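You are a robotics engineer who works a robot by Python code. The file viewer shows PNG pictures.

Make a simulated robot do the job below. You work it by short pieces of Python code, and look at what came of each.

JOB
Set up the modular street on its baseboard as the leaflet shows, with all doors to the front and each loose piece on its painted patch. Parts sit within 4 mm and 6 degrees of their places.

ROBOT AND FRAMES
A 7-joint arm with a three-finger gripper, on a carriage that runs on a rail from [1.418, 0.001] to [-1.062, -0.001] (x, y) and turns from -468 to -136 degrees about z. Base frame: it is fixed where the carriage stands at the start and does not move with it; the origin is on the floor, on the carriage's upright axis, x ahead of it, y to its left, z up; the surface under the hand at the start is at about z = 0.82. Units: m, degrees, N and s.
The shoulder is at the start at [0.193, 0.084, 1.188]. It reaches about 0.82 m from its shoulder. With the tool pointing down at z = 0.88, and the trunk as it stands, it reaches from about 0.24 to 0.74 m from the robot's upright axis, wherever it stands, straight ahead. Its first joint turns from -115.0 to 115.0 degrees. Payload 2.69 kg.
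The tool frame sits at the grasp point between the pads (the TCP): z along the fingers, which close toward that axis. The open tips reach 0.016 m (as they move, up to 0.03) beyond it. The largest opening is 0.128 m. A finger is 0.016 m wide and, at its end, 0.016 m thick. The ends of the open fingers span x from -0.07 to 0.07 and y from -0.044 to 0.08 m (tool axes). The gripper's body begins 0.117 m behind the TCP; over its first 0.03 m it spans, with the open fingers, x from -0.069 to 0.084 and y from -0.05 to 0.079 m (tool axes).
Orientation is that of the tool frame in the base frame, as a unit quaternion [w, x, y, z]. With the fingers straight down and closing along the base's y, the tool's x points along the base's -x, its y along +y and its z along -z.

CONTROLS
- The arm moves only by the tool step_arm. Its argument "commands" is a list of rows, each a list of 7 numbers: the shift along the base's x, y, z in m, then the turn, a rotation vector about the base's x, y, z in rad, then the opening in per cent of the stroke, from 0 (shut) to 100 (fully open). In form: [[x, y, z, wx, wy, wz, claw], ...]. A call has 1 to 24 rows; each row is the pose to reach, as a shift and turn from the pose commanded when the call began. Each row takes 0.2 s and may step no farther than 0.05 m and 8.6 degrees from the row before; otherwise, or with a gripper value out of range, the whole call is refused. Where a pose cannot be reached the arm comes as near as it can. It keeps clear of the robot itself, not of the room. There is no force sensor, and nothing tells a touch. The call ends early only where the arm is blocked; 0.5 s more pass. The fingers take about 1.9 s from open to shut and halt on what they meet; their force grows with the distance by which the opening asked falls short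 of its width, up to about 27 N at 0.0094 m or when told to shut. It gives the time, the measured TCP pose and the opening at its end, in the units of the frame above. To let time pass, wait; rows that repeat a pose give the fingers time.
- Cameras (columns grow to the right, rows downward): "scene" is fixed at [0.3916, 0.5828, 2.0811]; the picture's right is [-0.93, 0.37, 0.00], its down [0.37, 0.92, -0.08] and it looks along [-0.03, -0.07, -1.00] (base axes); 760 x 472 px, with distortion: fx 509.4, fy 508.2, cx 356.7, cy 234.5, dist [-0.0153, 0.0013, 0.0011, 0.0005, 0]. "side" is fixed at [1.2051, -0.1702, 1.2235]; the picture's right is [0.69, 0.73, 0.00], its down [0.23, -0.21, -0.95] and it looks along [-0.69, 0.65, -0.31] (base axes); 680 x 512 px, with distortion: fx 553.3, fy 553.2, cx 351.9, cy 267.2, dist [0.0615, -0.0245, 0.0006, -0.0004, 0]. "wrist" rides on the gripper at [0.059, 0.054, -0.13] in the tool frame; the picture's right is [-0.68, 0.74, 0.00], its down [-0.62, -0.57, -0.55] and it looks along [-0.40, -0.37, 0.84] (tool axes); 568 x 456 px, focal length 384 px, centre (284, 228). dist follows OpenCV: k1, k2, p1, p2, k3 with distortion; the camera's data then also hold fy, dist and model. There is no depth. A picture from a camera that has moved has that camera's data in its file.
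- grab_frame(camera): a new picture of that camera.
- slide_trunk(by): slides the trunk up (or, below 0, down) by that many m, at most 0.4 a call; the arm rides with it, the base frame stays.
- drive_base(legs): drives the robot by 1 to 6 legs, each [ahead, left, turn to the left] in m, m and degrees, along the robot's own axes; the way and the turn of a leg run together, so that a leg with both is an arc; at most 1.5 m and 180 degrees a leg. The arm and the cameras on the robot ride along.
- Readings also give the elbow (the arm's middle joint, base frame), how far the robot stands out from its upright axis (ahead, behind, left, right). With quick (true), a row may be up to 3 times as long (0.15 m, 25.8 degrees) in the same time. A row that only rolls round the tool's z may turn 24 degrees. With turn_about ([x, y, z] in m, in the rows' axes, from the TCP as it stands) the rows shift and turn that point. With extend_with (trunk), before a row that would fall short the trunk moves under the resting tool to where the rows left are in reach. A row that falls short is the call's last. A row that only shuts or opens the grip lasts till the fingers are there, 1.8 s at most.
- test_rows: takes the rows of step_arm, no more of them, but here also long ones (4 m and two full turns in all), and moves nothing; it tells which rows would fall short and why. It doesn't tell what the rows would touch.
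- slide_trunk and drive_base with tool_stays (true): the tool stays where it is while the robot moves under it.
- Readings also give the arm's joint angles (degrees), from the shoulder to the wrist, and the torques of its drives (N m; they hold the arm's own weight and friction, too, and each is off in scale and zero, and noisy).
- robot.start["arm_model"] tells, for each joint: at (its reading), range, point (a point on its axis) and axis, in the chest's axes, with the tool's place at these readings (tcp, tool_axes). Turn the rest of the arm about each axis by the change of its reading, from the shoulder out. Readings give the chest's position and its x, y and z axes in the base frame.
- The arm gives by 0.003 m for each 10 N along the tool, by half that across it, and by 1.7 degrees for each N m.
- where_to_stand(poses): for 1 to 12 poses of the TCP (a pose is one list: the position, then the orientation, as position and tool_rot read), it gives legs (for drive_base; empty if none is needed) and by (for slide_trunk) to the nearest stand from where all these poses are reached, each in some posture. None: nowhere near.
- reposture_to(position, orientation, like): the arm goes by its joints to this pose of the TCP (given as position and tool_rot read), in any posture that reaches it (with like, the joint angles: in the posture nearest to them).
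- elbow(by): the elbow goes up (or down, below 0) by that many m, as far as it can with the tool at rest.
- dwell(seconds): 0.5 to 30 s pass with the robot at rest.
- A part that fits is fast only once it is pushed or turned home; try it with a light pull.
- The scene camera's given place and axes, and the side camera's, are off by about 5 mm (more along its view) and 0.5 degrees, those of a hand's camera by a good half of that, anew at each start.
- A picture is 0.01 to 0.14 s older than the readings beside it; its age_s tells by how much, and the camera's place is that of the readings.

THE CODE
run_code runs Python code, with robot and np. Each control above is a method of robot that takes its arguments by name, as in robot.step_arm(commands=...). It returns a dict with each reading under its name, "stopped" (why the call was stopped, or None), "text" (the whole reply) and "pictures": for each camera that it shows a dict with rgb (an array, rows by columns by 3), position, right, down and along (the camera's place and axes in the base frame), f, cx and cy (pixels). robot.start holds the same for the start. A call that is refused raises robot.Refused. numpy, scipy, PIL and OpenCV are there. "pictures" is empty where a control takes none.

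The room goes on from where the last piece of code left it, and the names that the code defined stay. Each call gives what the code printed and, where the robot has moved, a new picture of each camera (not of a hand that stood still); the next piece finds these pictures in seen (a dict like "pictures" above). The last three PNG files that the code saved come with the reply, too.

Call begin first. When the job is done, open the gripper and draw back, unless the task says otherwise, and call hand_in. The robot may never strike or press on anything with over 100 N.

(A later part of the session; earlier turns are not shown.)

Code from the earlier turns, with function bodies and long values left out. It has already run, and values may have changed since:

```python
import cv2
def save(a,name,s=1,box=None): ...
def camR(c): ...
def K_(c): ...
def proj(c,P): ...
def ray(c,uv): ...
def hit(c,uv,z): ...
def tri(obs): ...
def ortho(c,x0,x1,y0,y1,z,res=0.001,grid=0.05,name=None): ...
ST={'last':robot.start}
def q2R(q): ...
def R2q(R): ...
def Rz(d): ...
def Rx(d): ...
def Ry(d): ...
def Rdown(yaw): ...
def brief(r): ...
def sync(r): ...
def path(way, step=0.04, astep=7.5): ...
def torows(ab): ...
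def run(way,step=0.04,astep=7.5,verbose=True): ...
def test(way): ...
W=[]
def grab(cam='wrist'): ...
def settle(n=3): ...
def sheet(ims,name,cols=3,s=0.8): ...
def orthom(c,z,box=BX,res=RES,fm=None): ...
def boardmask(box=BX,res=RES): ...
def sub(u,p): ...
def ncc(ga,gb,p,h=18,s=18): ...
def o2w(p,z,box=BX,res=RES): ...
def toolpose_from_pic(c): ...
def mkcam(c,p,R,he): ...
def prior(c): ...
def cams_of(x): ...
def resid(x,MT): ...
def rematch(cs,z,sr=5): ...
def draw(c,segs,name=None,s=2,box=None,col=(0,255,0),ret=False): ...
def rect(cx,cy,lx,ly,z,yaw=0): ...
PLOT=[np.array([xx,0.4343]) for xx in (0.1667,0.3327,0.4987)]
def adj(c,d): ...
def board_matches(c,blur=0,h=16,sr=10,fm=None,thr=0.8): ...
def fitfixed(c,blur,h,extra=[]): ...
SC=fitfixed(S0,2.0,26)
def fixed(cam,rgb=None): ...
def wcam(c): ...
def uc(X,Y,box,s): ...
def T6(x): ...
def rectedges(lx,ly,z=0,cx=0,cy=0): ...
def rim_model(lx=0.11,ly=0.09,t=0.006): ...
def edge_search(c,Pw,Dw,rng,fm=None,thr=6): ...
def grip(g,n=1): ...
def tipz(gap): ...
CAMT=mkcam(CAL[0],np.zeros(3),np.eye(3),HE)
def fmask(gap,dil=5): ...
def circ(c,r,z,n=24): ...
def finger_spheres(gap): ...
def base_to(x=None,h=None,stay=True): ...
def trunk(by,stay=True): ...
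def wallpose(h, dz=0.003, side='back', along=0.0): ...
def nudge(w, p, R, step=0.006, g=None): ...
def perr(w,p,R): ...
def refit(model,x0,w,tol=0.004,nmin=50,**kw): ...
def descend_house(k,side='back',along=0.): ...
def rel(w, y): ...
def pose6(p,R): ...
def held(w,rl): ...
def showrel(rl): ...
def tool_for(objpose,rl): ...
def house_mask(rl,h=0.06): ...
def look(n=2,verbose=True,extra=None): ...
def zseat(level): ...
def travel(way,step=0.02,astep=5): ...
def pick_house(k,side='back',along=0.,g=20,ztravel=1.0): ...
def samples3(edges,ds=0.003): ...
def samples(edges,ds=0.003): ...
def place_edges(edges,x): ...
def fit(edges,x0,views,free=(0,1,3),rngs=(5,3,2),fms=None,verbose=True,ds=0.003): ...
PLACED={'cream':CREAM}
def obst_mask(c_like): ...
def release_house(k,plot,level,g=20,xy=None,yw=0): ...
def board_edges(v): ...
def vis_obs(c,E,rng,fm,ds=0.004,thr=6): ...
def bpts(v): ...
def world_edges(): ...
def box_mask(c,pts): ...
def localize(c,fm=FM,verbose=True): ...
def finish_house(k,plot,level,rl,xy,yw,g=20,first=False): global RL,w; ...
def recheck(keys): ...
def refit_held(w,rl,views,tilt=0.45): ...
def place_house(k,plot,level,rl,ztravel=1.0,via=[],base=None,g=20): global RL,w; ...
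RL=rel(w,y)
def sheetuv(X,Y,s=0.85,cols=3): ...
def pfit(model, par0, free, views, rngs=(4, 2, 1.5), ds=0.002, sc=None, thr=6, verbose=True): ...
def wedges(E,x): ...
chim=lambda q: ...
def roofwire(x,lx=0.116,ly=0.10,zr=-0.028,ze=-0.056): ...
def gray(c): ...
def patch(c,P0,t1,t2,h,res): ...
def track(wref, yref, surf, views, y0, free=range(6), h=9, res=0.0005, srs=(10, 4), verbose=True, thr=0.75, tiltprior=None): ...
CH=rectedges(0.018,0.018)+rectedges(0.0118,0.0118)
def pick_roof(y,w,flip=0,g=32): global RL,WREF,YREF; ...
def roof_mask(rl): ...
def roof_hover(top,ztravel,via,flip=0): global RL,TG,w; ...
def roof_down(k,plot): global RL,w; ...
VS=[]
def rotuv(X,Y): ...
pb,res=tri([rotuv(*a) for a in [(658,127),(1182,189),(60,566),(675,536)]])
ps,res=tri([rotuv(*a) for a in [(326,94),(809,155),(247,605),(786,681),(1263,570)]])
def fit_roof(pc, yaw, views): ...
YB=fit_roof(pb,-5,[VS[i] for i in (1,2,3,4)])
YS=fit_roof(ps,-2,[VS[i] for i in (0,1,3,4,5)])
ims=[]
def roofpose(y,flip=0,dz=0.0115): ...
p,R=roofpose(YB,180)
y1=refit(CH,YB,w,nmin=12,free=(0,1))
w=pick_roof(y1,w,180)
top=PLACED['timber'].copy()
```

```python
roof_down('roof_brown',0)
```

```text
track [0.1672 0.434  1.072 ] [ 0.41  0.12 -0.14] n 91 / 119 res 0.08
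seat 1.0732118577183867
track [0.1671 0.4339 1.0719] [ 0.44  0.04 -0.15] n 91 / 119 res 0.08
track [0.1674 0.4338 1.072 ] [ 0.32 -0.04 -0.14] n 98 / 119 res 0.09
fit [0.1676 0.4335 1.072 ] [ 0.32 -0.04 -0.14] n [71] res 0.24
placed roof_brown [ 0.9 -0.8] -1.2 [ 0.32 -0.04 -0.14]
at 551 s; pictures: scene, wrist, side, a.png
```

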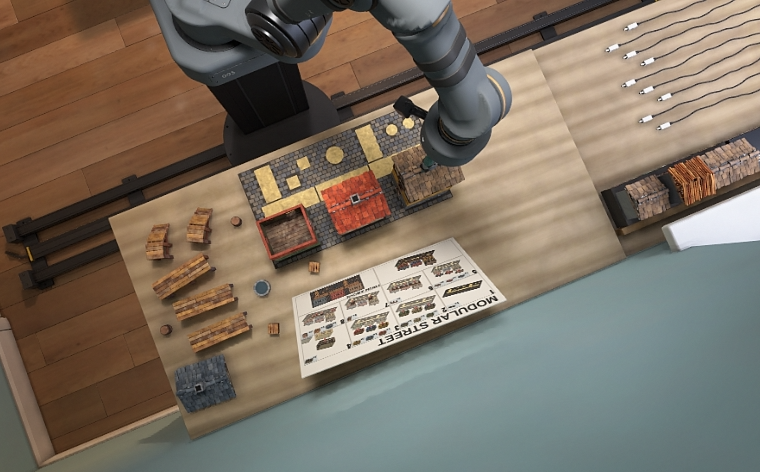

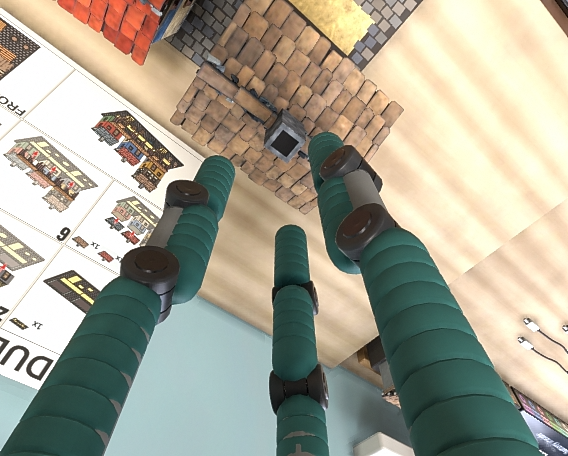

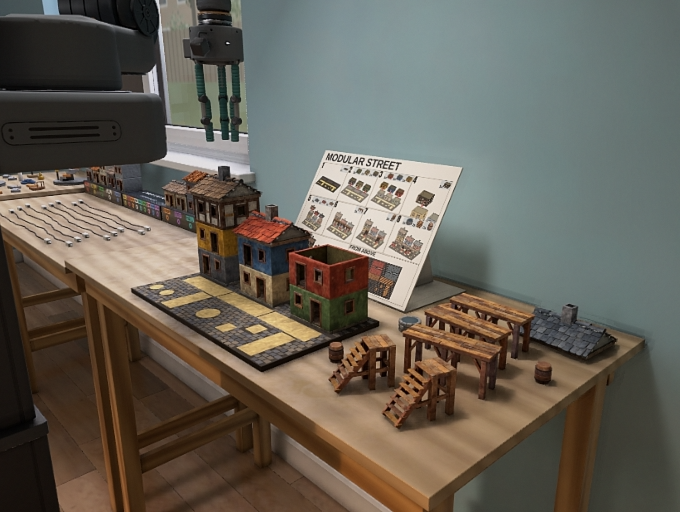

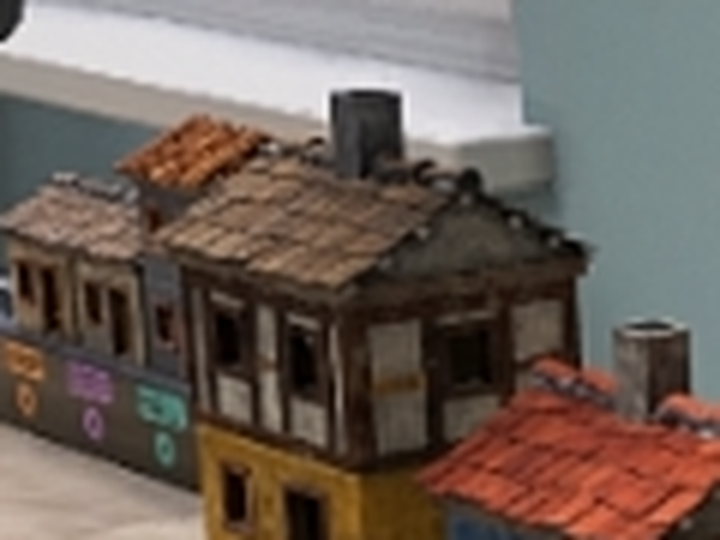

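```python
travel([((0.20,0.44,1.17),Rdown(170)),((0.62,0.48,1.15),Rdown(166))])
base_to(0.72)
travel([((0.76,0.56,1.05),Rdown(166))])
trunk(-0.09)
p,R=roofpose(YS,180)
test([(p+[0,0,0.06],R),(p,R)])
travel([(p+[0,-0.03,0.08],R,32)]); run([(p+[0,0,0.06],R,32,0.008)])
w=look(verbose=False); y1=refit(CH,YS,w,nmin=12,free=(0,1))
w=pick_roof(y1,w,180)
run([(ST['p']+[0,-0.005,0.06],None,None,0.008),((0.80,0.62,1.03),None,None,0.012)],verbose=False)
top=PLACED['red'].copy(); top[:2]=0.5*top[:2]+0.5*PLOT[2]; top[3]*=0.6
roof_hover(top,1.085,[((0.68,0.50,1.085),Rdown(170))])
```

```text
t 556.5 p [0.6196, 0.4793, 1.1505] yaw 166.0 z [ 0.001  0.008 -1.   ] gap 0.0408 q [9.2, 21.2, 18.8, 121.0, -11.7, 46.4, -118.4] base [0.4474, 0.001, 90.6] 
t 562.4 p [0.6095, 0.4797, 1.1495] yaw 166.0 z [ 0.001  0.008 -1.   ] gap 0.0408 q [-24.0, 17.6, 14.8, 127.8, -11.2, 43.0, -80.3] base [0.7058, -0.0018, 90.4] 
t 564.9 p [0.7604, 0.56, 1.0494] yaw 166.1 z [-0.004 -0.002 -1.   ] gap 0.0408 q [-6.1, 18.2, 40.6, 112.2, -7.7, 31.7, -96.3] base [0.7058, -0.0018, 90.4] 
t 566.9 p [0.7605, 0.5602, 1.0494] yaw 166.1 z [-0.002 -0.002 -1.   ] gap 0.0408 q [-5.6, 17.5, 27.6, 108.8, -13.2, 50.9, -101.1] base [0.7058, -0.0018, 90.4] 
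[-0.852, 0.138]
every row is in reach
t 568.8 p [0.8256, 0.6537, 0.976] yaw 166.3 z [-0.002 -0.002 -1.   ] gap 0.0408 q [2.7, 12.0, 53.0, 77.2, -15.6, 58.5, -106.1] base [0.7058, -0.0018, 90.4] 
t 570.1 p [0.8253, 0.6855, 0.9558] yaw 166.3 z [-0.002 -0.002 -1.   ] gap 0.0408 q [4.4, 8.8, 61.6, 63.3, -17.6, 64.6, -106.5] base [0.7058, -0.0018, 90.4] 
fit [0.8224 0.6842 0.8858] [-3.92  0.    0.  ] n [32] res 0.21
fit [0.8222 0.6842 0.8858] [-3.92  0.    0.  ] n [29] res 0.24
err (array([-0.6,  0.1,  0.1]), array([0.01, 0.01, 0.08]))
fit [0.8221 0.6837 0.8858] [-3.92  0.    0.  ] n [30] res 0.21
err (array([0.5, 0.2, 0.6]), array([-0.04,  0.01,  0.04]))
fit [0.8224 0.6842 0.8858] [-3.92  0.    0.  ] n [27] res 0.19
err (array([ 0.5, -0.7,  0.2]), array([0.03, 0.01, 0.03]))
gap 0.0233
track [0.8233 0.684  0.8858] [-5.85 -0.01  0.02] n 94 / 114 res 0.06
rel [-1.   2.1 11.6] [-171.93   -0.05    0.01]
track [0.8232 0.6845 0.8999] [-5.78 -0.01 -0.  ] n 94 / 114 res 0.06
rel [-1.   2.1 11.6] [-171.88   -0.05    0.01]
gap 0.0233
t 587.5 p [0.498, 0.4361, 1.084] yaw 171.5 z [-0.002  0.002 -1.   ] gap 0.0233 q [-34.4, 9.1, 11.1, 125.8, -13.2, 50.3, -68.9] base [0.7058, -0.0018, 90.4] 
fix n 141 0 res 0.11 d(prior) [-1.2  0.1  0.2] [ 0.02 -0.02 -0.06] d(cmd) [-1.2 -0.6 -0.8]
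track [0.4973 0.4336 1.0394] [-0.11 -0.13  0.16] n 93 / 114 res 0.08
rel [-1.   2.  11.7] [-171.54   -0.13    0.07]
 hover 125 (array([ 0.3, -0.3,  0.8]), array([0.27, 0.01, 0.23]))
track [0.4988 0.4337 1.025 ] [-0.07  0.3   0.05] n 93 / 114 res 0.08
at 591 s; pictures: scene, wrist, side, a.png, b.png
```

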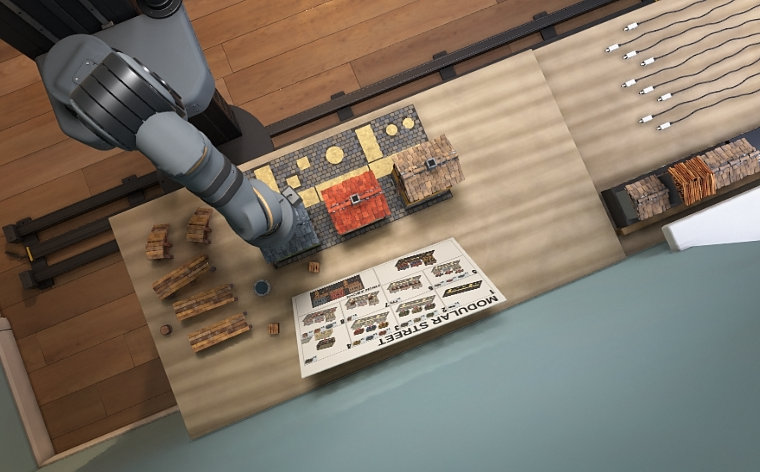

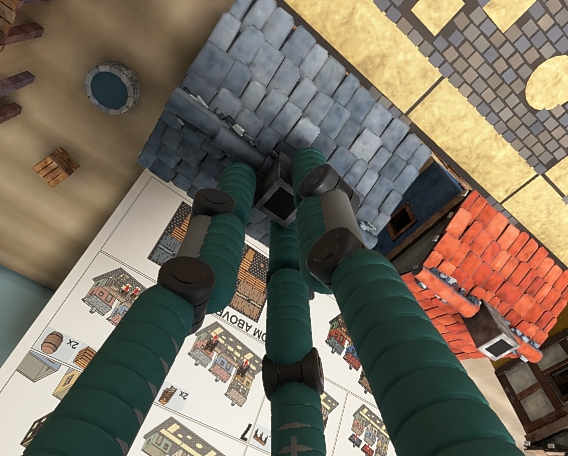

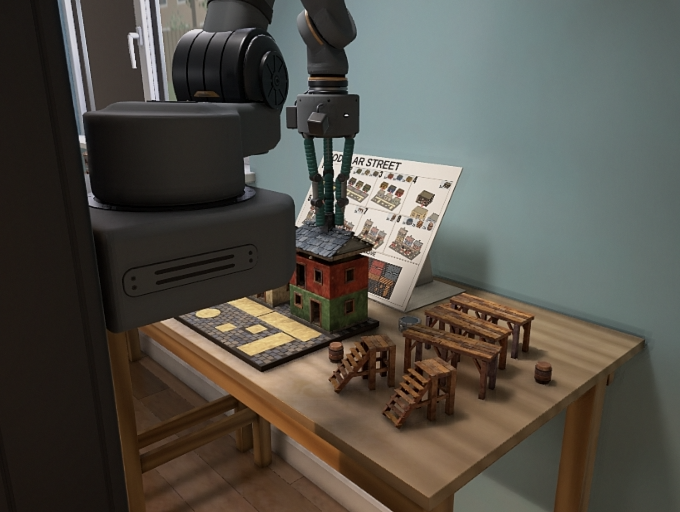

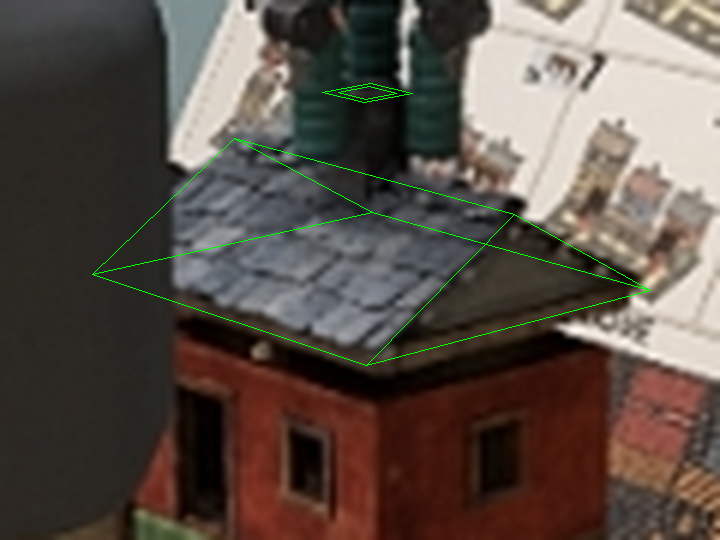

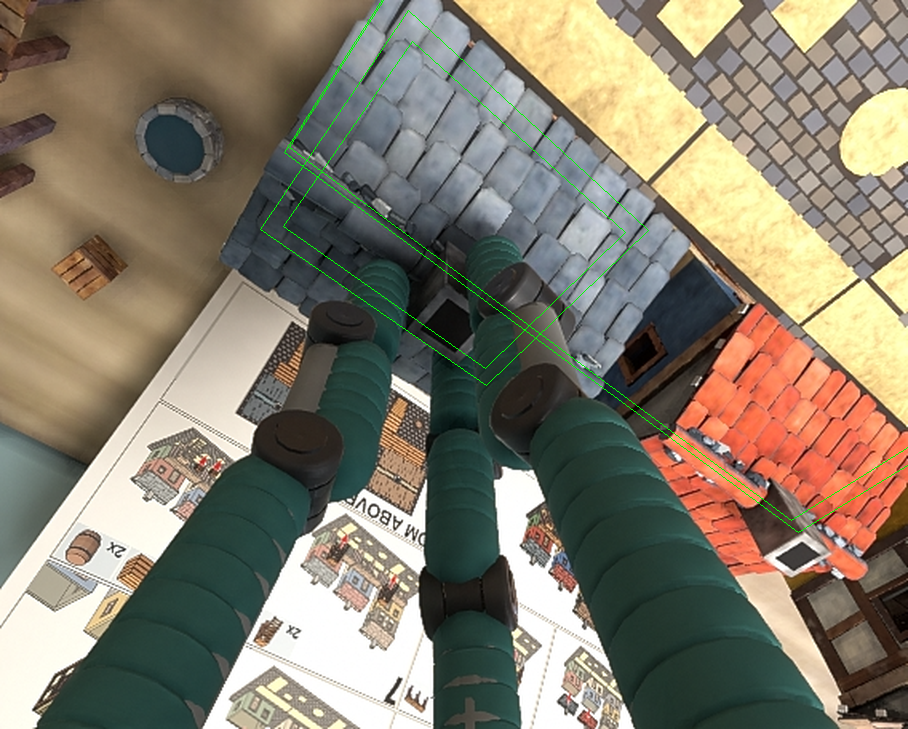

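```python
roof_down('roof_slate',2)
travel([((0.68,0.50,1.08),Rdown(132.7),100)])
trunk(0.06); base_to(0.45)
for p,yaw in [((0.72,0.36,0.99),132.7),((0.74,0.36,0.97),88),((0.69,0.40,0.98),42.7),((0.72,0.53,0.98),42.7),((0.76,0.50,0.98),-2),((0.74,0.38,0.98),-47)]:
    travel([(p,Rdown(yaw),100)]); VS.append(look(verbose=False))
sheet([np.rot90(v['rgb'],2) for v in VS[6:]],'b.png',3,0.85)
```

```text
track [0.4991 0.4339 1.0144] [-0.01  0.15  0.08] n 93 / 114 res 0.08
seat 1.0152118577183868
track [0.4992 0.4338 1.0144] [0.02 0.07 0.09] n 93 / 114 res 0.07
track [0.4994 0.4338 1.0144] [-0.3  -0.    0.13] n 105 / 114 res 0.08
fit [0.4992 0.4338 1.0144] [-0.3  -0.    0.13] n [72] res 0.22
placed roof_slate [ 0.5 -0.5] -0.8 [-0.3  -0.    0.13]
t 601.8 p [0.6788, 0.4995, 1.0798] yaw 132.6 z [-0.002 -0.004 -1.   ] gap 0.128 q [-18.1, 22.9, 14.5, 122.0, -13.3, 51.0, -60.5] base [0.7058, -0.0018, 90.4] 
t 603.3 p [0.6798, 0.4991, 1.0776] yaw 132.6 z [-0.001 -0.002 -1.   ] gap 0.128 q [-20.9, 27.0, 23.6, 126.2, -8.9, 35.1, -57.4] base [0.7058, -0.0018, 90.4] 
[-0.912, 0.078]
t 608.8 p [0.6793, 0.4993, 1.079] yaw 132.5 z [-0.001 -0.002 -1.   ] gap 0.128 q [9.1, 27.0, 31.2, 110.6, -11.6, 44.5, -89.9] base [0.4558, 0.0029, 90.2] 
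t 611.1 p [0.7214, 0.359, 0.9903] yaw 132.6 z [-0.003 -0.001 -1.   ] gap 0.128 q [16.5, 40.5, 38.2, 134.4, -2.2, 8.6, -101.4] base [0.4559, 0.0029, 90.2] 
t 613.7 p [0.7411, 0.3599, 0.9705] yaw 87.9 z [-0.006  0.    -1.   ] gap 0.128 q [13.5, 47.0, 44.0, 127.3, -2.2, 10.4, -61.1] base [0.4559, 0.0029, 90.2] 
t 616.8 p [0.6913, 0.4, 0.9794] yaw 42.8 z [-0.001 -0.003 -1.   ] gap 0.128 q [0.9, 52.0, 42.5, 126.2, -2.8, 13.2, -9.2] base [0.4559, 0.0029, 90.2] 
t 619.2 p [0.7202, 0.5299, 0.98] yaw 42.7 z [-0.005 -0.004 -1.   ] gap 0.128 q [5.7, 33.8, 53.1, 94.6, -9.6, 37.8, -2.0] base [0.4559, 0.0029, 90.2] 
t 621.8 p [0.7612, 0.5009, 0.9806] yaw -2.1 z [-0.004  0.002 -1.   ] gap 0.128 q [4.6, 42.4, 54.0, 92.1, -9.8, 39.5, 34.8] base [0.4559, 0.0029, 90.2] 
t 624.5 p [0.742, 0.3803, 0.9814] yaw -47.0 z [-0.     0.004 -1.   ] gap 0.128 q [-8.5, 71.5, 48.0, 110.8, -5.3, 24.4, 67.3] base [0.4559, 0.0029, 90.2]
at 625 s; pictures: scene, wrist, side, a.png, b.png
```

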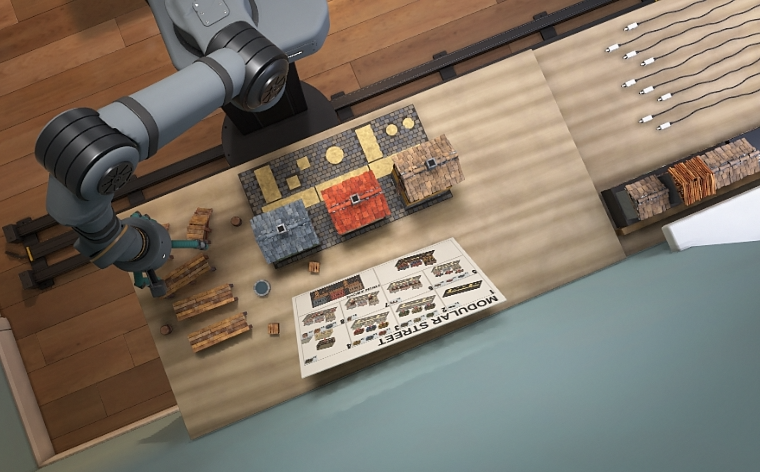

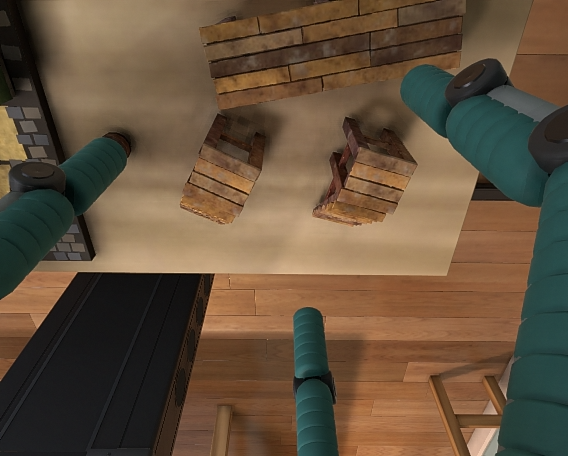

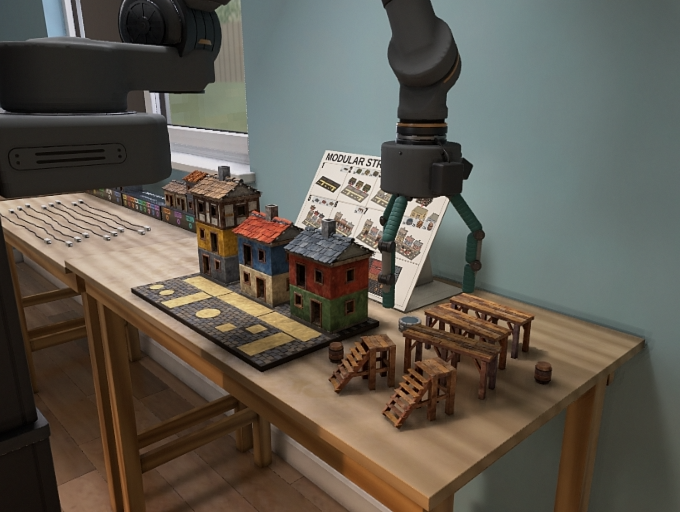

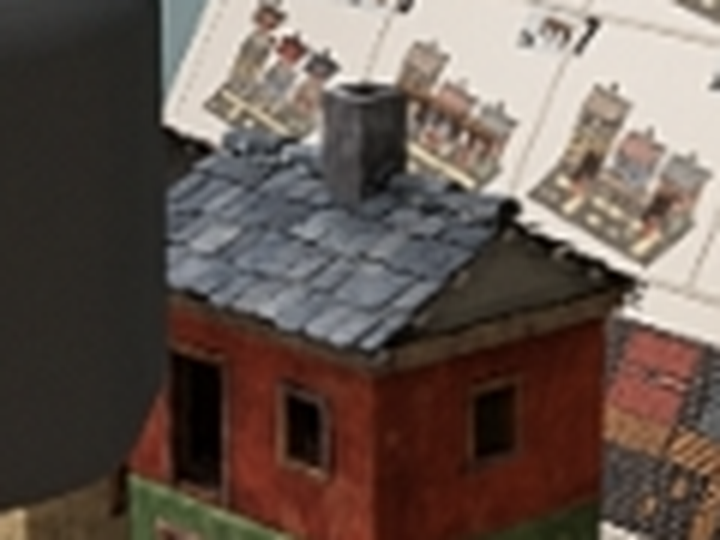

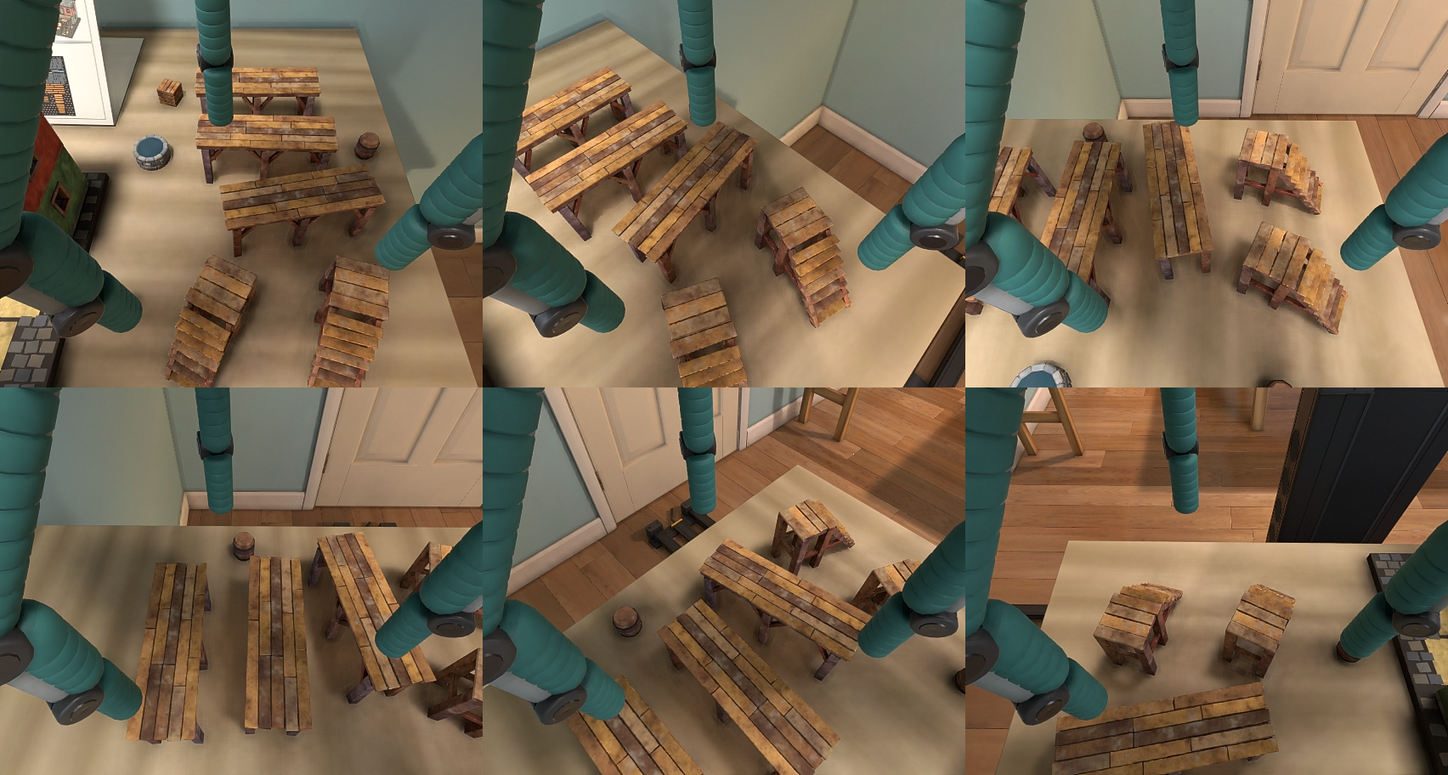

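```python
sc=fixed('scene'); sd=fixed('side')
ortho(SC,0.58,0.9,0.26,0.66,0.884,0.0005,0.02,'a.png')
save(sd,'b.png',5,(315,280,565,440))
deck=lambda q: wedges(rectedges(q[4],q[5]),q[:4])
WK=[]
for q0 in [(0.772,0.432,0.884,11),(0.748,0.508,0.884,-2),(0.741,0.587,0.884,0.5)]:
    q=pfit(deck,[*q0,0.139,0.042],[0,1,3],[SC],rngs=(8,5,3),sc=[.001,.001,.001,1,.001,.001],verbose=False)
    q=pfit(deck,q,range(6),VS+[SC],rngs=(6,4,2,1.5),sc=[.001,.001,.001,1,.001,.001]); WK.append(q)
sg=[np.array(e) for q in WK for e in deck(q)]
sheet([np.rot90(draw(VS[i],sg,None,2.2,(100,120,420,380)),2) for i in (6,0)]+[np.rot90(draw(VS[i],sg,None,2.2,(130,30,450,290)),2) for i in (9,10)],'c.png',2,1)
```

```text
pfit [ 0.7698  0.4309  0.886  10.4366  0.1377  0.0433] n [162, 0, 0, 0, 0, 0, 167, 167, 145, 140, 151, 86, 150] res 0.27
pfit [ 0.743   0.5056  0.8858 -2.0195  0.1378  0.0432] n [148, 74, 0, 0, 1, 12, 149, 74, 84, 167, 145, 0, 155] res 0.28
pfit [0.7356 0.5832 0.8855 0.5499 0.1378 0.0432] n [164, 147, 11, 41, 47, 97, 105, 32, 0, 127, 36, 0, 157] res 0.46
at 625 s; pictures: a.png, b.png, c.png
```

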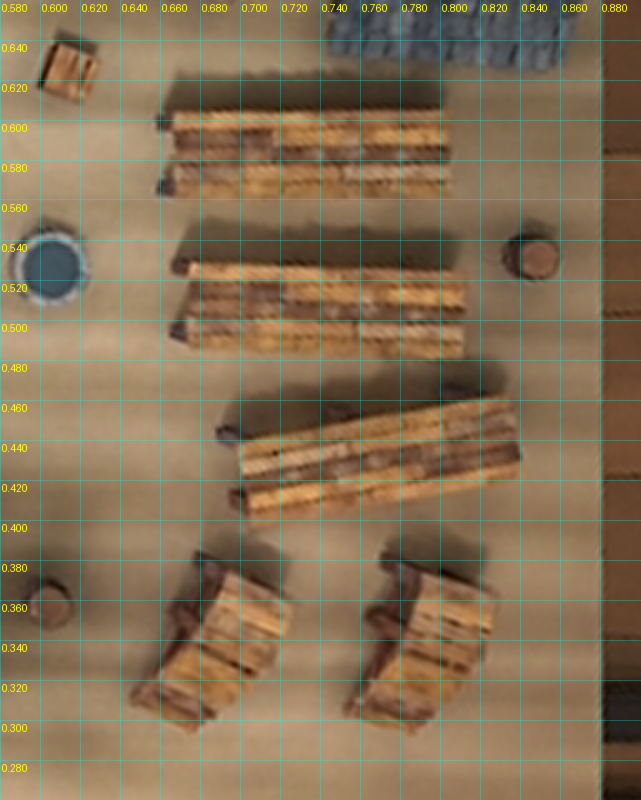

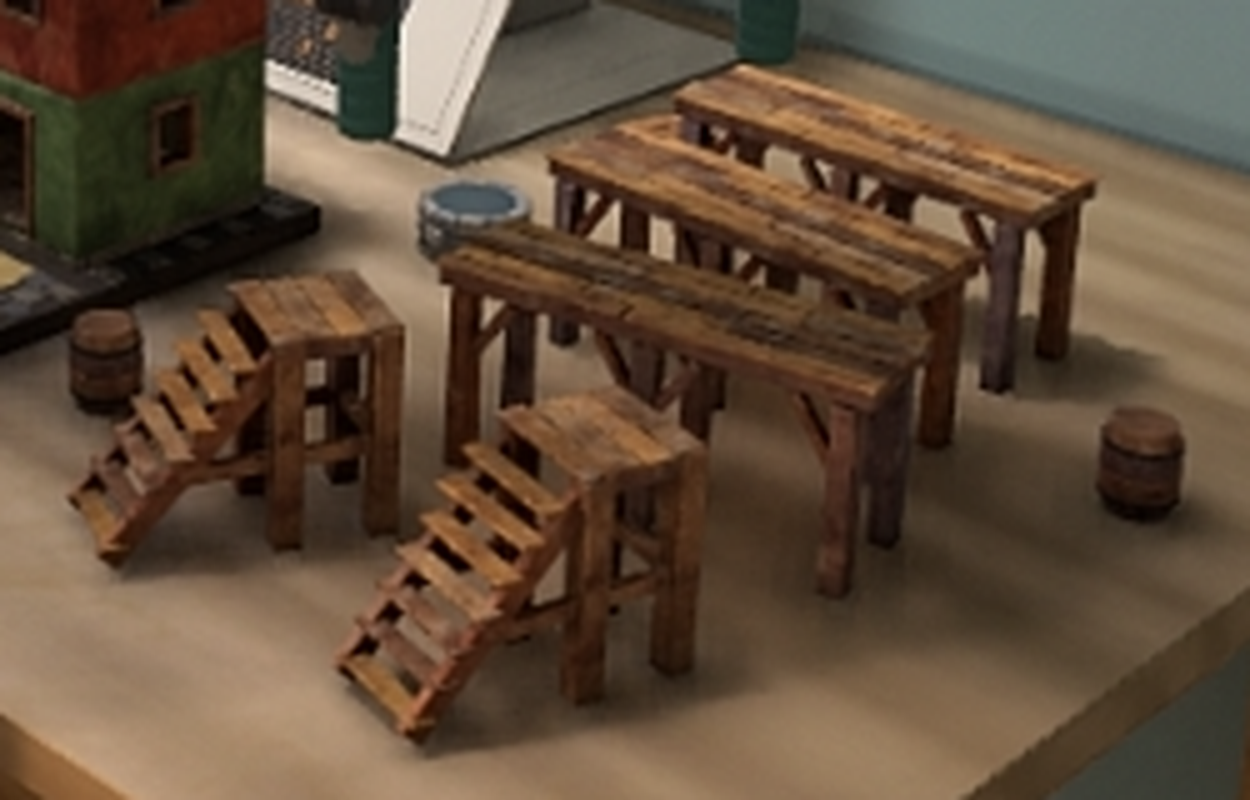

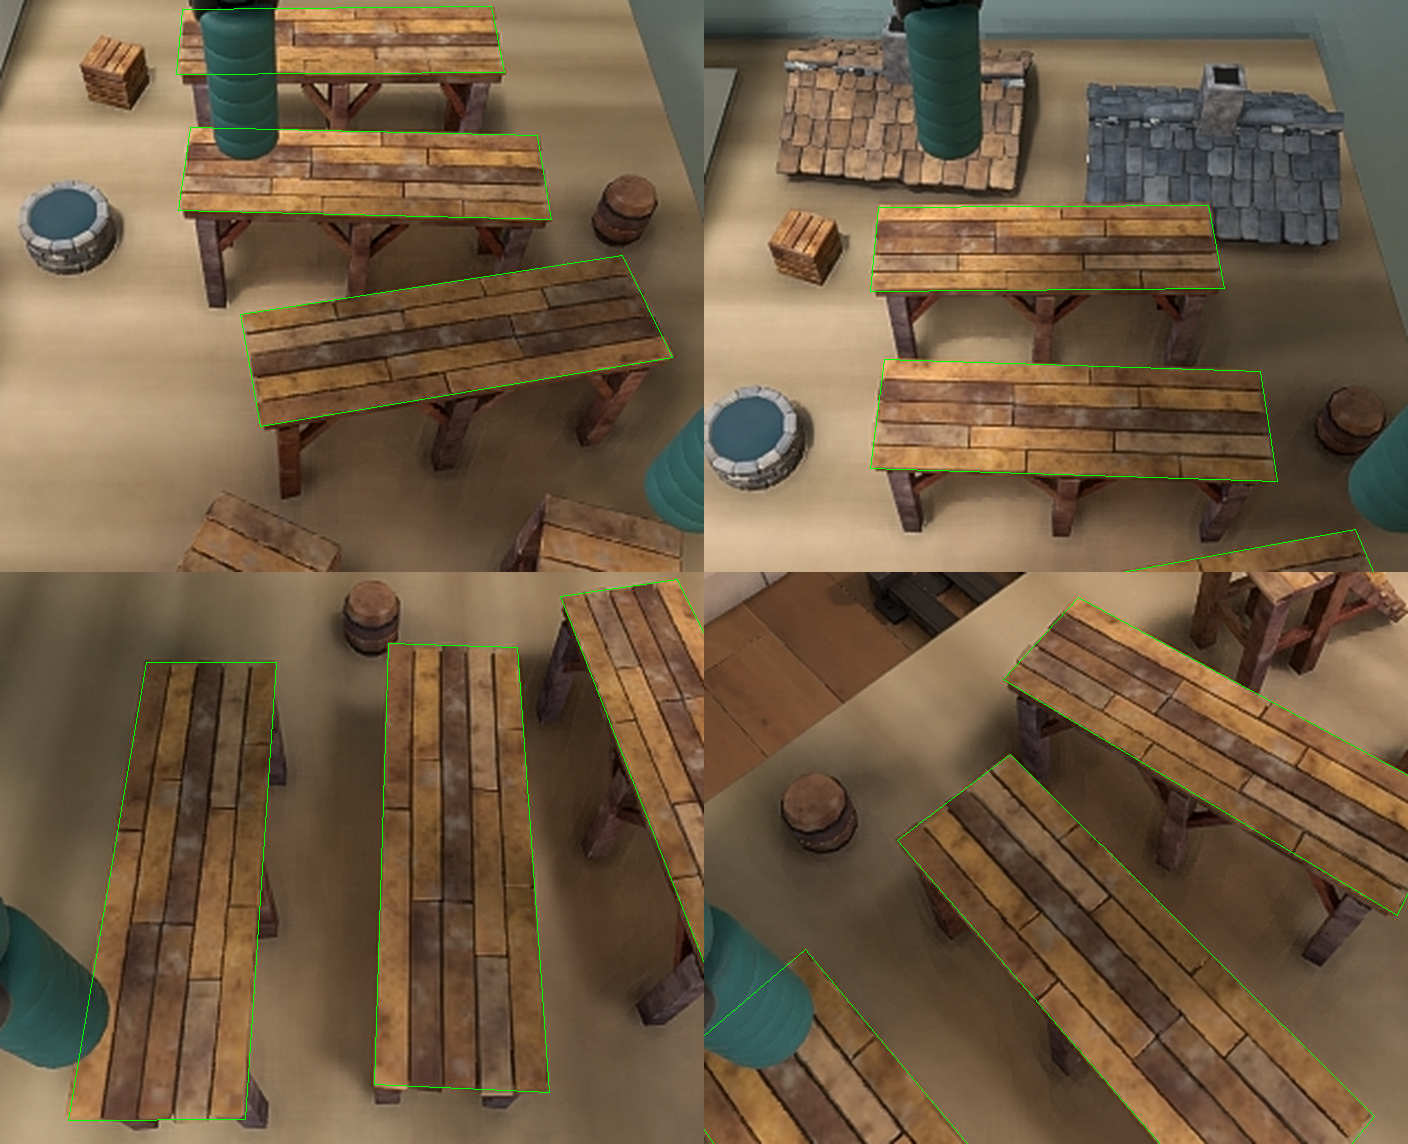

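```python
a=np.rot90(W[3]['rgb'],2)
save(a,'a.png',7,(208,215,395,325))
ims=[]
for q,v in zip(WK,[VS[6],VS[0],VS[1]]):
    p,R=T6(q[:4]); X,Y=np.meshgrid(np.arange(-0.072,0.072,0.00033),np.arange(0.024,-0.024,-0.00033))
    u=proj(v,np.stack([X,Y,0*X],-1)@R.T+p).astype(np.float32); ims.append(cv2.remap(np.ascontiguousarray(v['rgb']),u[...,0],u[...,1],cv2.INTER_CUBIC))
sheet(ims,'b.png',3,1)
```

```text
at 625 s; pictures: a.png, b.png
```

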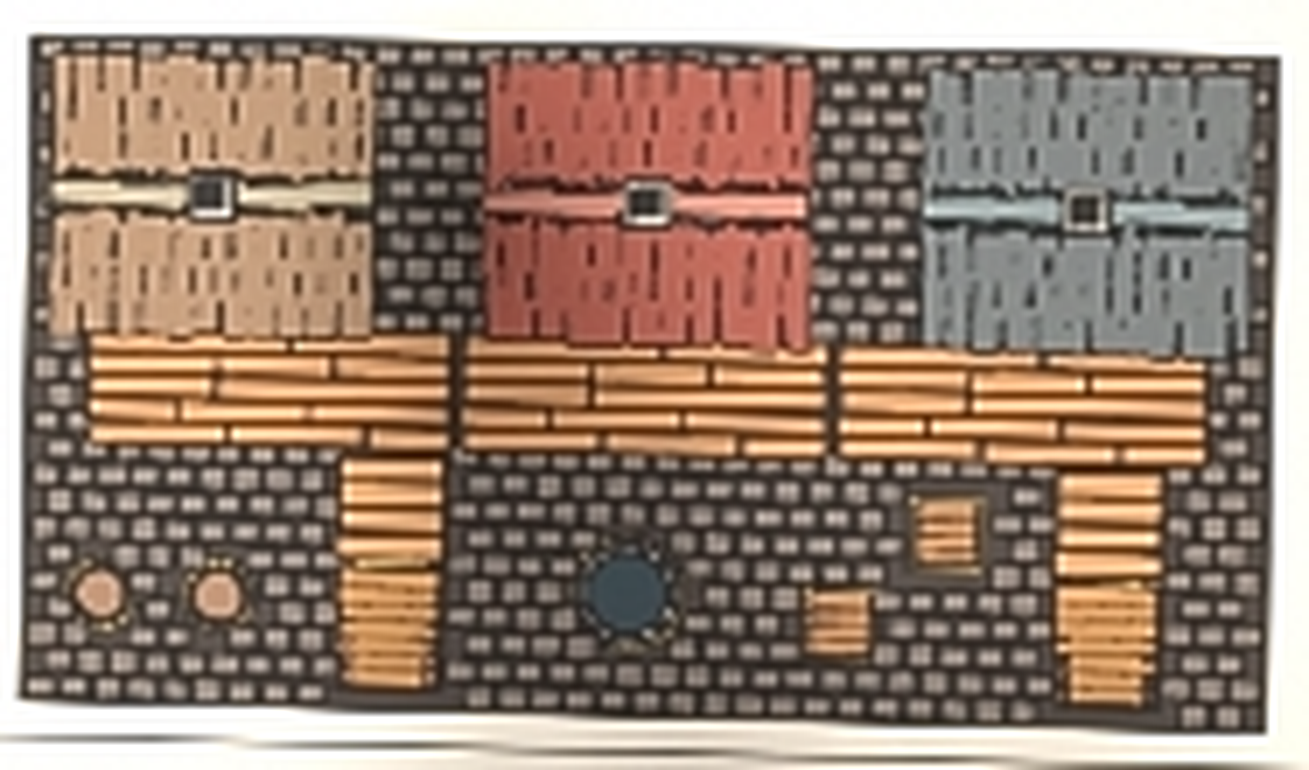

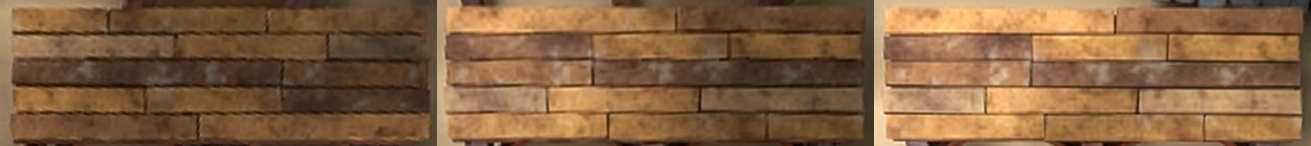

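```python
DECK=rectedges(0.1378,0.0428)
DS=[(np.array([xx,yy,0.]),np.array([1.,0,0]),np.array([0,1.,0])) for xx in np.arange(-0.063,0.0631,0.006) for yy in (-0.0135,-0.0045,0.0045,0.0135)]
def deckpose(y,flip,dz=0.0155,off=0.0102):
    yt=y[3]+flip; return np.array(y[:3])+Rz(yt)@[0,-off,dz],Rdown(yt)
def pick_deck(y,flip,g=58):
    global RL,WREF,YREF,w
    y=np.r_[y[:4],0,0]; y[2]=0.886
    p,R=deckpose(y,flip)
    travel([(np.r_[p[:2],0.99],R,g)]); run([(p+[0,0,0.06],R,g,0.01)],verbose=False)
    w=look(verbose=False); y=refit(DECK,y,w,nmin=35)
    for dz in (0.026,0.008,0.0):
        p,R=deckpose(y,flip); nudge(w,p+[0,0,dz],R,0.006)
        w=look(verbose=False); y=refit(DECK,y,w,nmin=30); p,R=deckpose(y,flip); print('err',perr(w,p+[0,0,dz],R))
    WREF,YREF=w,y
    r=grip(40,1); r=grip(36,2); print('gap',r['finger_gap'])
    w=look(verbose=False); y1=track(WREF,YREF,DS,[w],YREF); RL=rel(w,y1); showrel(RL)
    run([(ST['p']+[0,0,0.015],None,None,0.003)],verbose=False)
    w=look(verbose=False); y1=track(WREF,YREF,DS,[w],held(w,RL)); RL=rel(w,y1); showrel(RL); print('gap',w['gap'])
    draw(w,place_edges(DECK,y1),'a.png',2)
travel([((0.75,0.42,1.0),Rdown(0),58)])
trunk(-0.07); base_to(0.60)
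pick_deck(WK[0],0)
```

```text
t 627.6 p [0.7511, 0.4198, 1.0002] yaw -0.2 z [-0.    -0.004 -1.   ] gap 0.0742 q [-2.4, 59.1, 46.3, 107.1, -8.4, 31.0, 26.4] base [0.4559, 0.0029, 90.2] 
t 629.3 p [0.7506, 0.4201, 1.0008] yaw 0.0 z [ 0.002  0.002 -1.   ] gap 0.0742 q [-1.2, 57.9, 35.2, 107.1, -11.2, 43.7, 22.1] base [0.4559, 0.0029, 90.2] 
[-0.847, 0.143]
t 632.8 p [0.7501, 0.4182, 1.0008] yaw 0.0 z [ 0.002  0.002 -1.   ] gap 0.0742 q [-19.3, 64.2, 26.3, 126.7, -7.8, 31.2, 37.2] base [0.5916, 0.0024, 90.4] 
t 633.9 p [0.7717, 0.4212, 0.9894] yaw 10.6 z [-0.002 -0.002 -1.   ] gap 0.0742 q [-15.6, 62.2, 29.2, 124.8, -7.6, 30.2, 25.4] base [0.5917, 0.0024, 90.4] 
fit [0.7695 0.4317 0.886 ] [10.37  0.    0.  ] n [85] res 0.26
fit [0.7693 0.4306 0.886 ] [10.18  0.    0.  ] n [81] res 0.37
err (array([-0.3, -0.1, -0.3]), array([-0.01,  0.02,  0.2 ]))
fit [0.7692 0.4311 0.886 ] [10.21  0.    0.  ] n [81] res 0.30
err (array([0.4, 0.1, 0.4]), array([-0.02,  0.01,  0.14]))
fit [0.7693 0.4299 0.886 ] [10.  0.  0.] n [72] res 0.32
err (array([-0.4,  0.9,  0.5]), array([-0.  , -0.  ,  0.28]))
gap 0.0629
track [0.7695 0.4312 0.8853] [ 9.77 -0.16  0.01] n 52 / 68 res 0.09
rel [-0.5  9.8 16.2] [-0.29 -0.2   0.01]
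track [0.7702 0.4309 0.9002] [ 9.79 -0.05 -0.01] n 52 / 68 res 0.10
rel [-0.5  9.7 16.2] [-0.28 -0.07 -0.05]
gap 0.0629
at 645 s; pictures: scene, wrist, side, a.png
```

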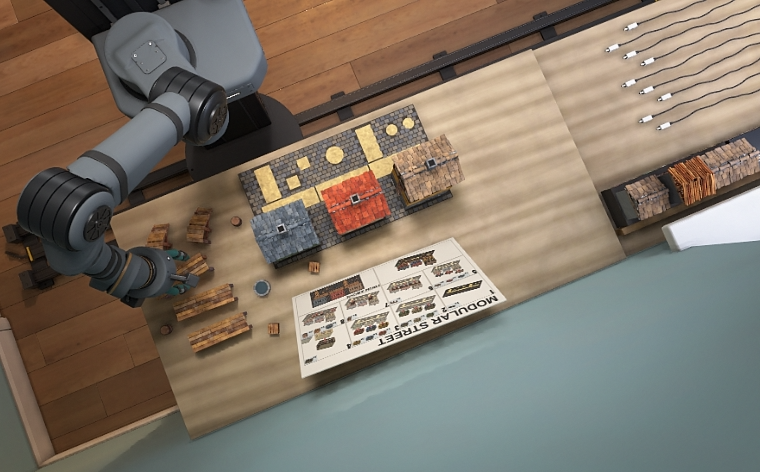

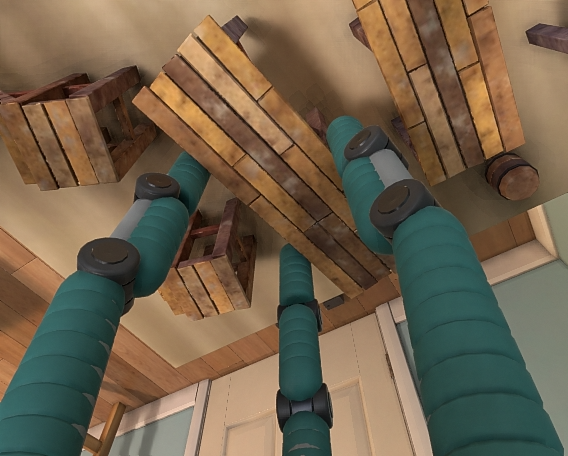

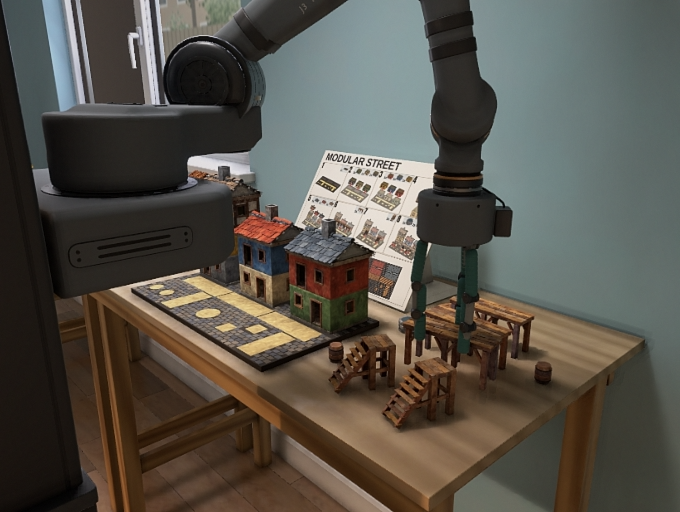

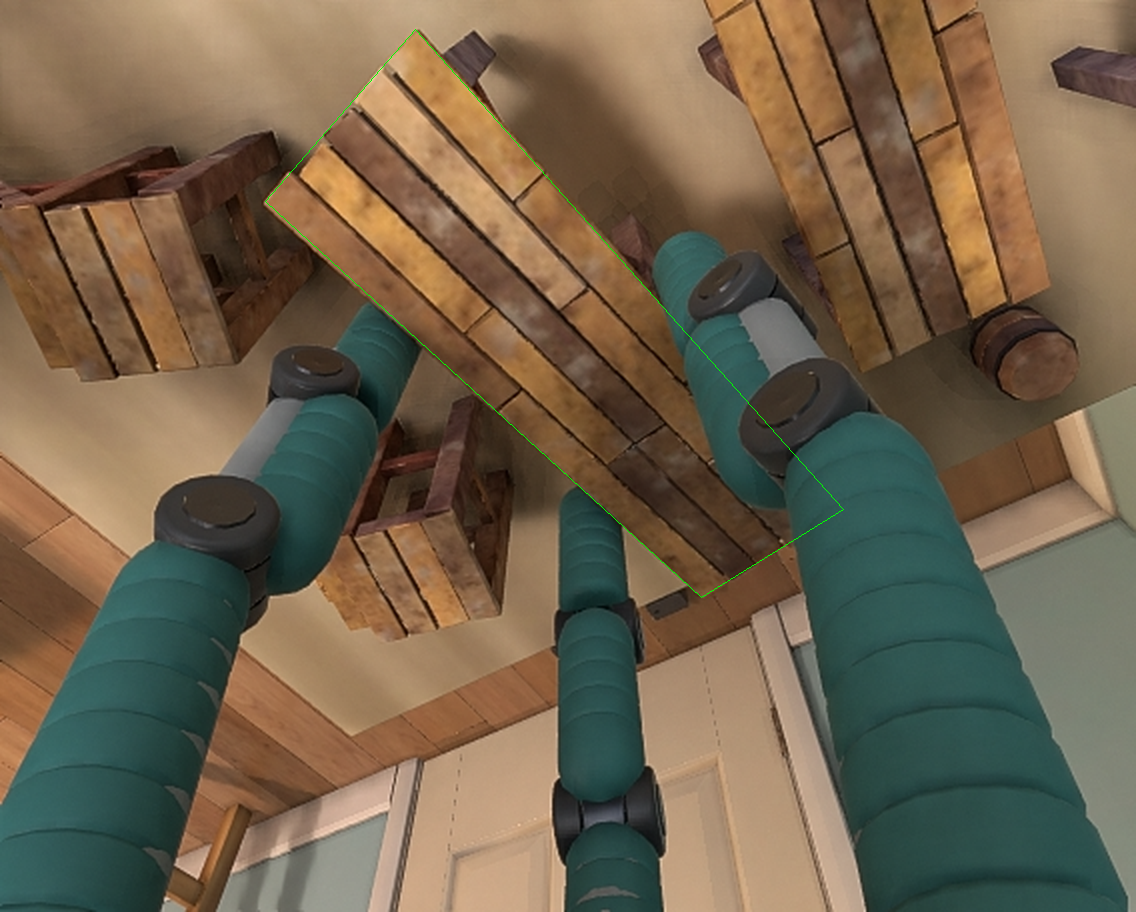

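```python
ZP=0.832
def deck_mask(rl):
    return box_mask(CAMT,np.r_[rect(0,0,0.142,0.046,0.001),rect(0,0,0.142,0.046,-0.066)]@rl[1].T+rl[0])
def set_down(TG_,surf,maskf,gopen,ztravel,via=[],hover=0.006,press=0.0012,tol=0.6,gsteps=None,h=9,up=0.03):
    global RL,w,TG
    TG=np.array(TG_,float); p,R=tool_for(TG,RL)
    travel(list(via)+[(np.r_[p[:2],ztravel],R)])
    run([(p+[0,0,0.022],R,None,0.01)],verbose=False)
    w=look(extra=maskf(RL)); y=track(WREF,YREF,surf,[w],held(w,RL),h=h); RL=rel(w,y); showrel(RL)
    for i in range(5):
        p,R=tool_for(TG+[0,0,hover,0,0,0],RL)
        nudge(w,p if i==0 else w['tpe']+0.7*(p-w['tpe']),R,0.005)
        w=look(extra=maskf(RL),verbose=False); e=perr(w,p,R); print(' hover',w['loc'],e)
        if not w['loc']: raise RuntimeError('no fix')
        if np.abs(e[0][:2]).max()<tol and np.abs(e[1]).max()<0.4: break
    p,R=tool_for(TG,RL); d=p-w['tpe']
    run([(ST['p']+[0.5*d[0],0.5*d[1],d[2]-press*0.5],None,None,0.002)],verbose=False)
    w=look(extra=maskf(RL),verbose=False); y=track(WREF,YREF,surf,[w],held(w,RL),h=h); print('seat',TG[2])
    if y[2]-TG[2]>0.0002:
        run([(ST['p']+[0,0,-min(0.002,y[2]-TG[2]+0.0005)],None,None,0.002)],verbose=False)
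        w=look(extra=maskf(RL),verbose=False); y=track(WREF,YREF,surf,[w],held(w,RL),h=h)
    if y[2]-TG[2]>0.0025: raise RuntimeError('not down')
    for g in (gsteps or []): grip(g,1)
    grip(gopen,2)
    w=look(extra=maskf(RL),verbose=False); y=track(WREF,YREF,surf,[w],y,h=h)
    run([(ST['p']+[0,0,up],None,None,0.005)],verbose=False)
    w=look(extra=maskf(RL),verbose=False)
    return y
run([(np.r_[ST['p'][:2],1.01],None,None,0.012)],verbose=False)
via=[((0.76,0.42,1.01),Rdown(95)),((0.74,0.38,1.01),Rdown(180)),((0.60,0.34,1.0),Rdown(180))]
test([(a,b) for a,b in via]+[((0.3327,0.332,1.0),Rdown(180)),((0.3327,0.332,0.913),Rdown(180))])
yD=set_down([0.3327,0.322,ZP+0.066,180,0,0],DS,deck_mask,56,0.99,via,gsteps=[50])
y=fit(DECK,yD,[w]); draw(w,place_edges(DECK,y),'a.png',1.6);
```

```text
every row is in reach
t 660.0 p [0.3323, 0.3313, 0.9874] yaw -179.4 z [ 0.004 -0.002 -1.   ] gap 0.0629 q [-86.8, 65.2, 23.7, 129.4, -8.3, 31.3, -76.4] base [0.5916, 0.0024, 90.4] 
fix n 145 83 res 0.21 d(prior) [-0.2  1.  -0. ] [ 0.02 -0.07  0.03] d(cmd) [-1.4  1.8 -0.4]
track [0.3313 0.3238 0.9197] [-179.92    0.07    0.38] n 52 / 68 res 0.18
rel [-0.5  9.8 16.1] [-0.38 -0.    0.22]
 hover 217 (array([ 1.2, -1. , -0.1]), array([0.07, 0.08, 0.12]))
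 hover 218 (array([-0.3, -0.2, -0.2]), array([0.07, 0.08, 0.12]))
track [0.3317 0.3218 0.898 ] [-179.93   -0.15    0.01] n 52 / 68 res 0.20
seat 0.8979999999999999
track [0.3318 0.3216 0.8978] [-180.02   -0.01    0.32] n 61 / 68 res 0.21
fit [0.3318 0.3214 0.8978] [-180.17   -0.01    0.32] n [79] res 0.39
at 671 s; pictures: scene, wrist, side, a.png
```

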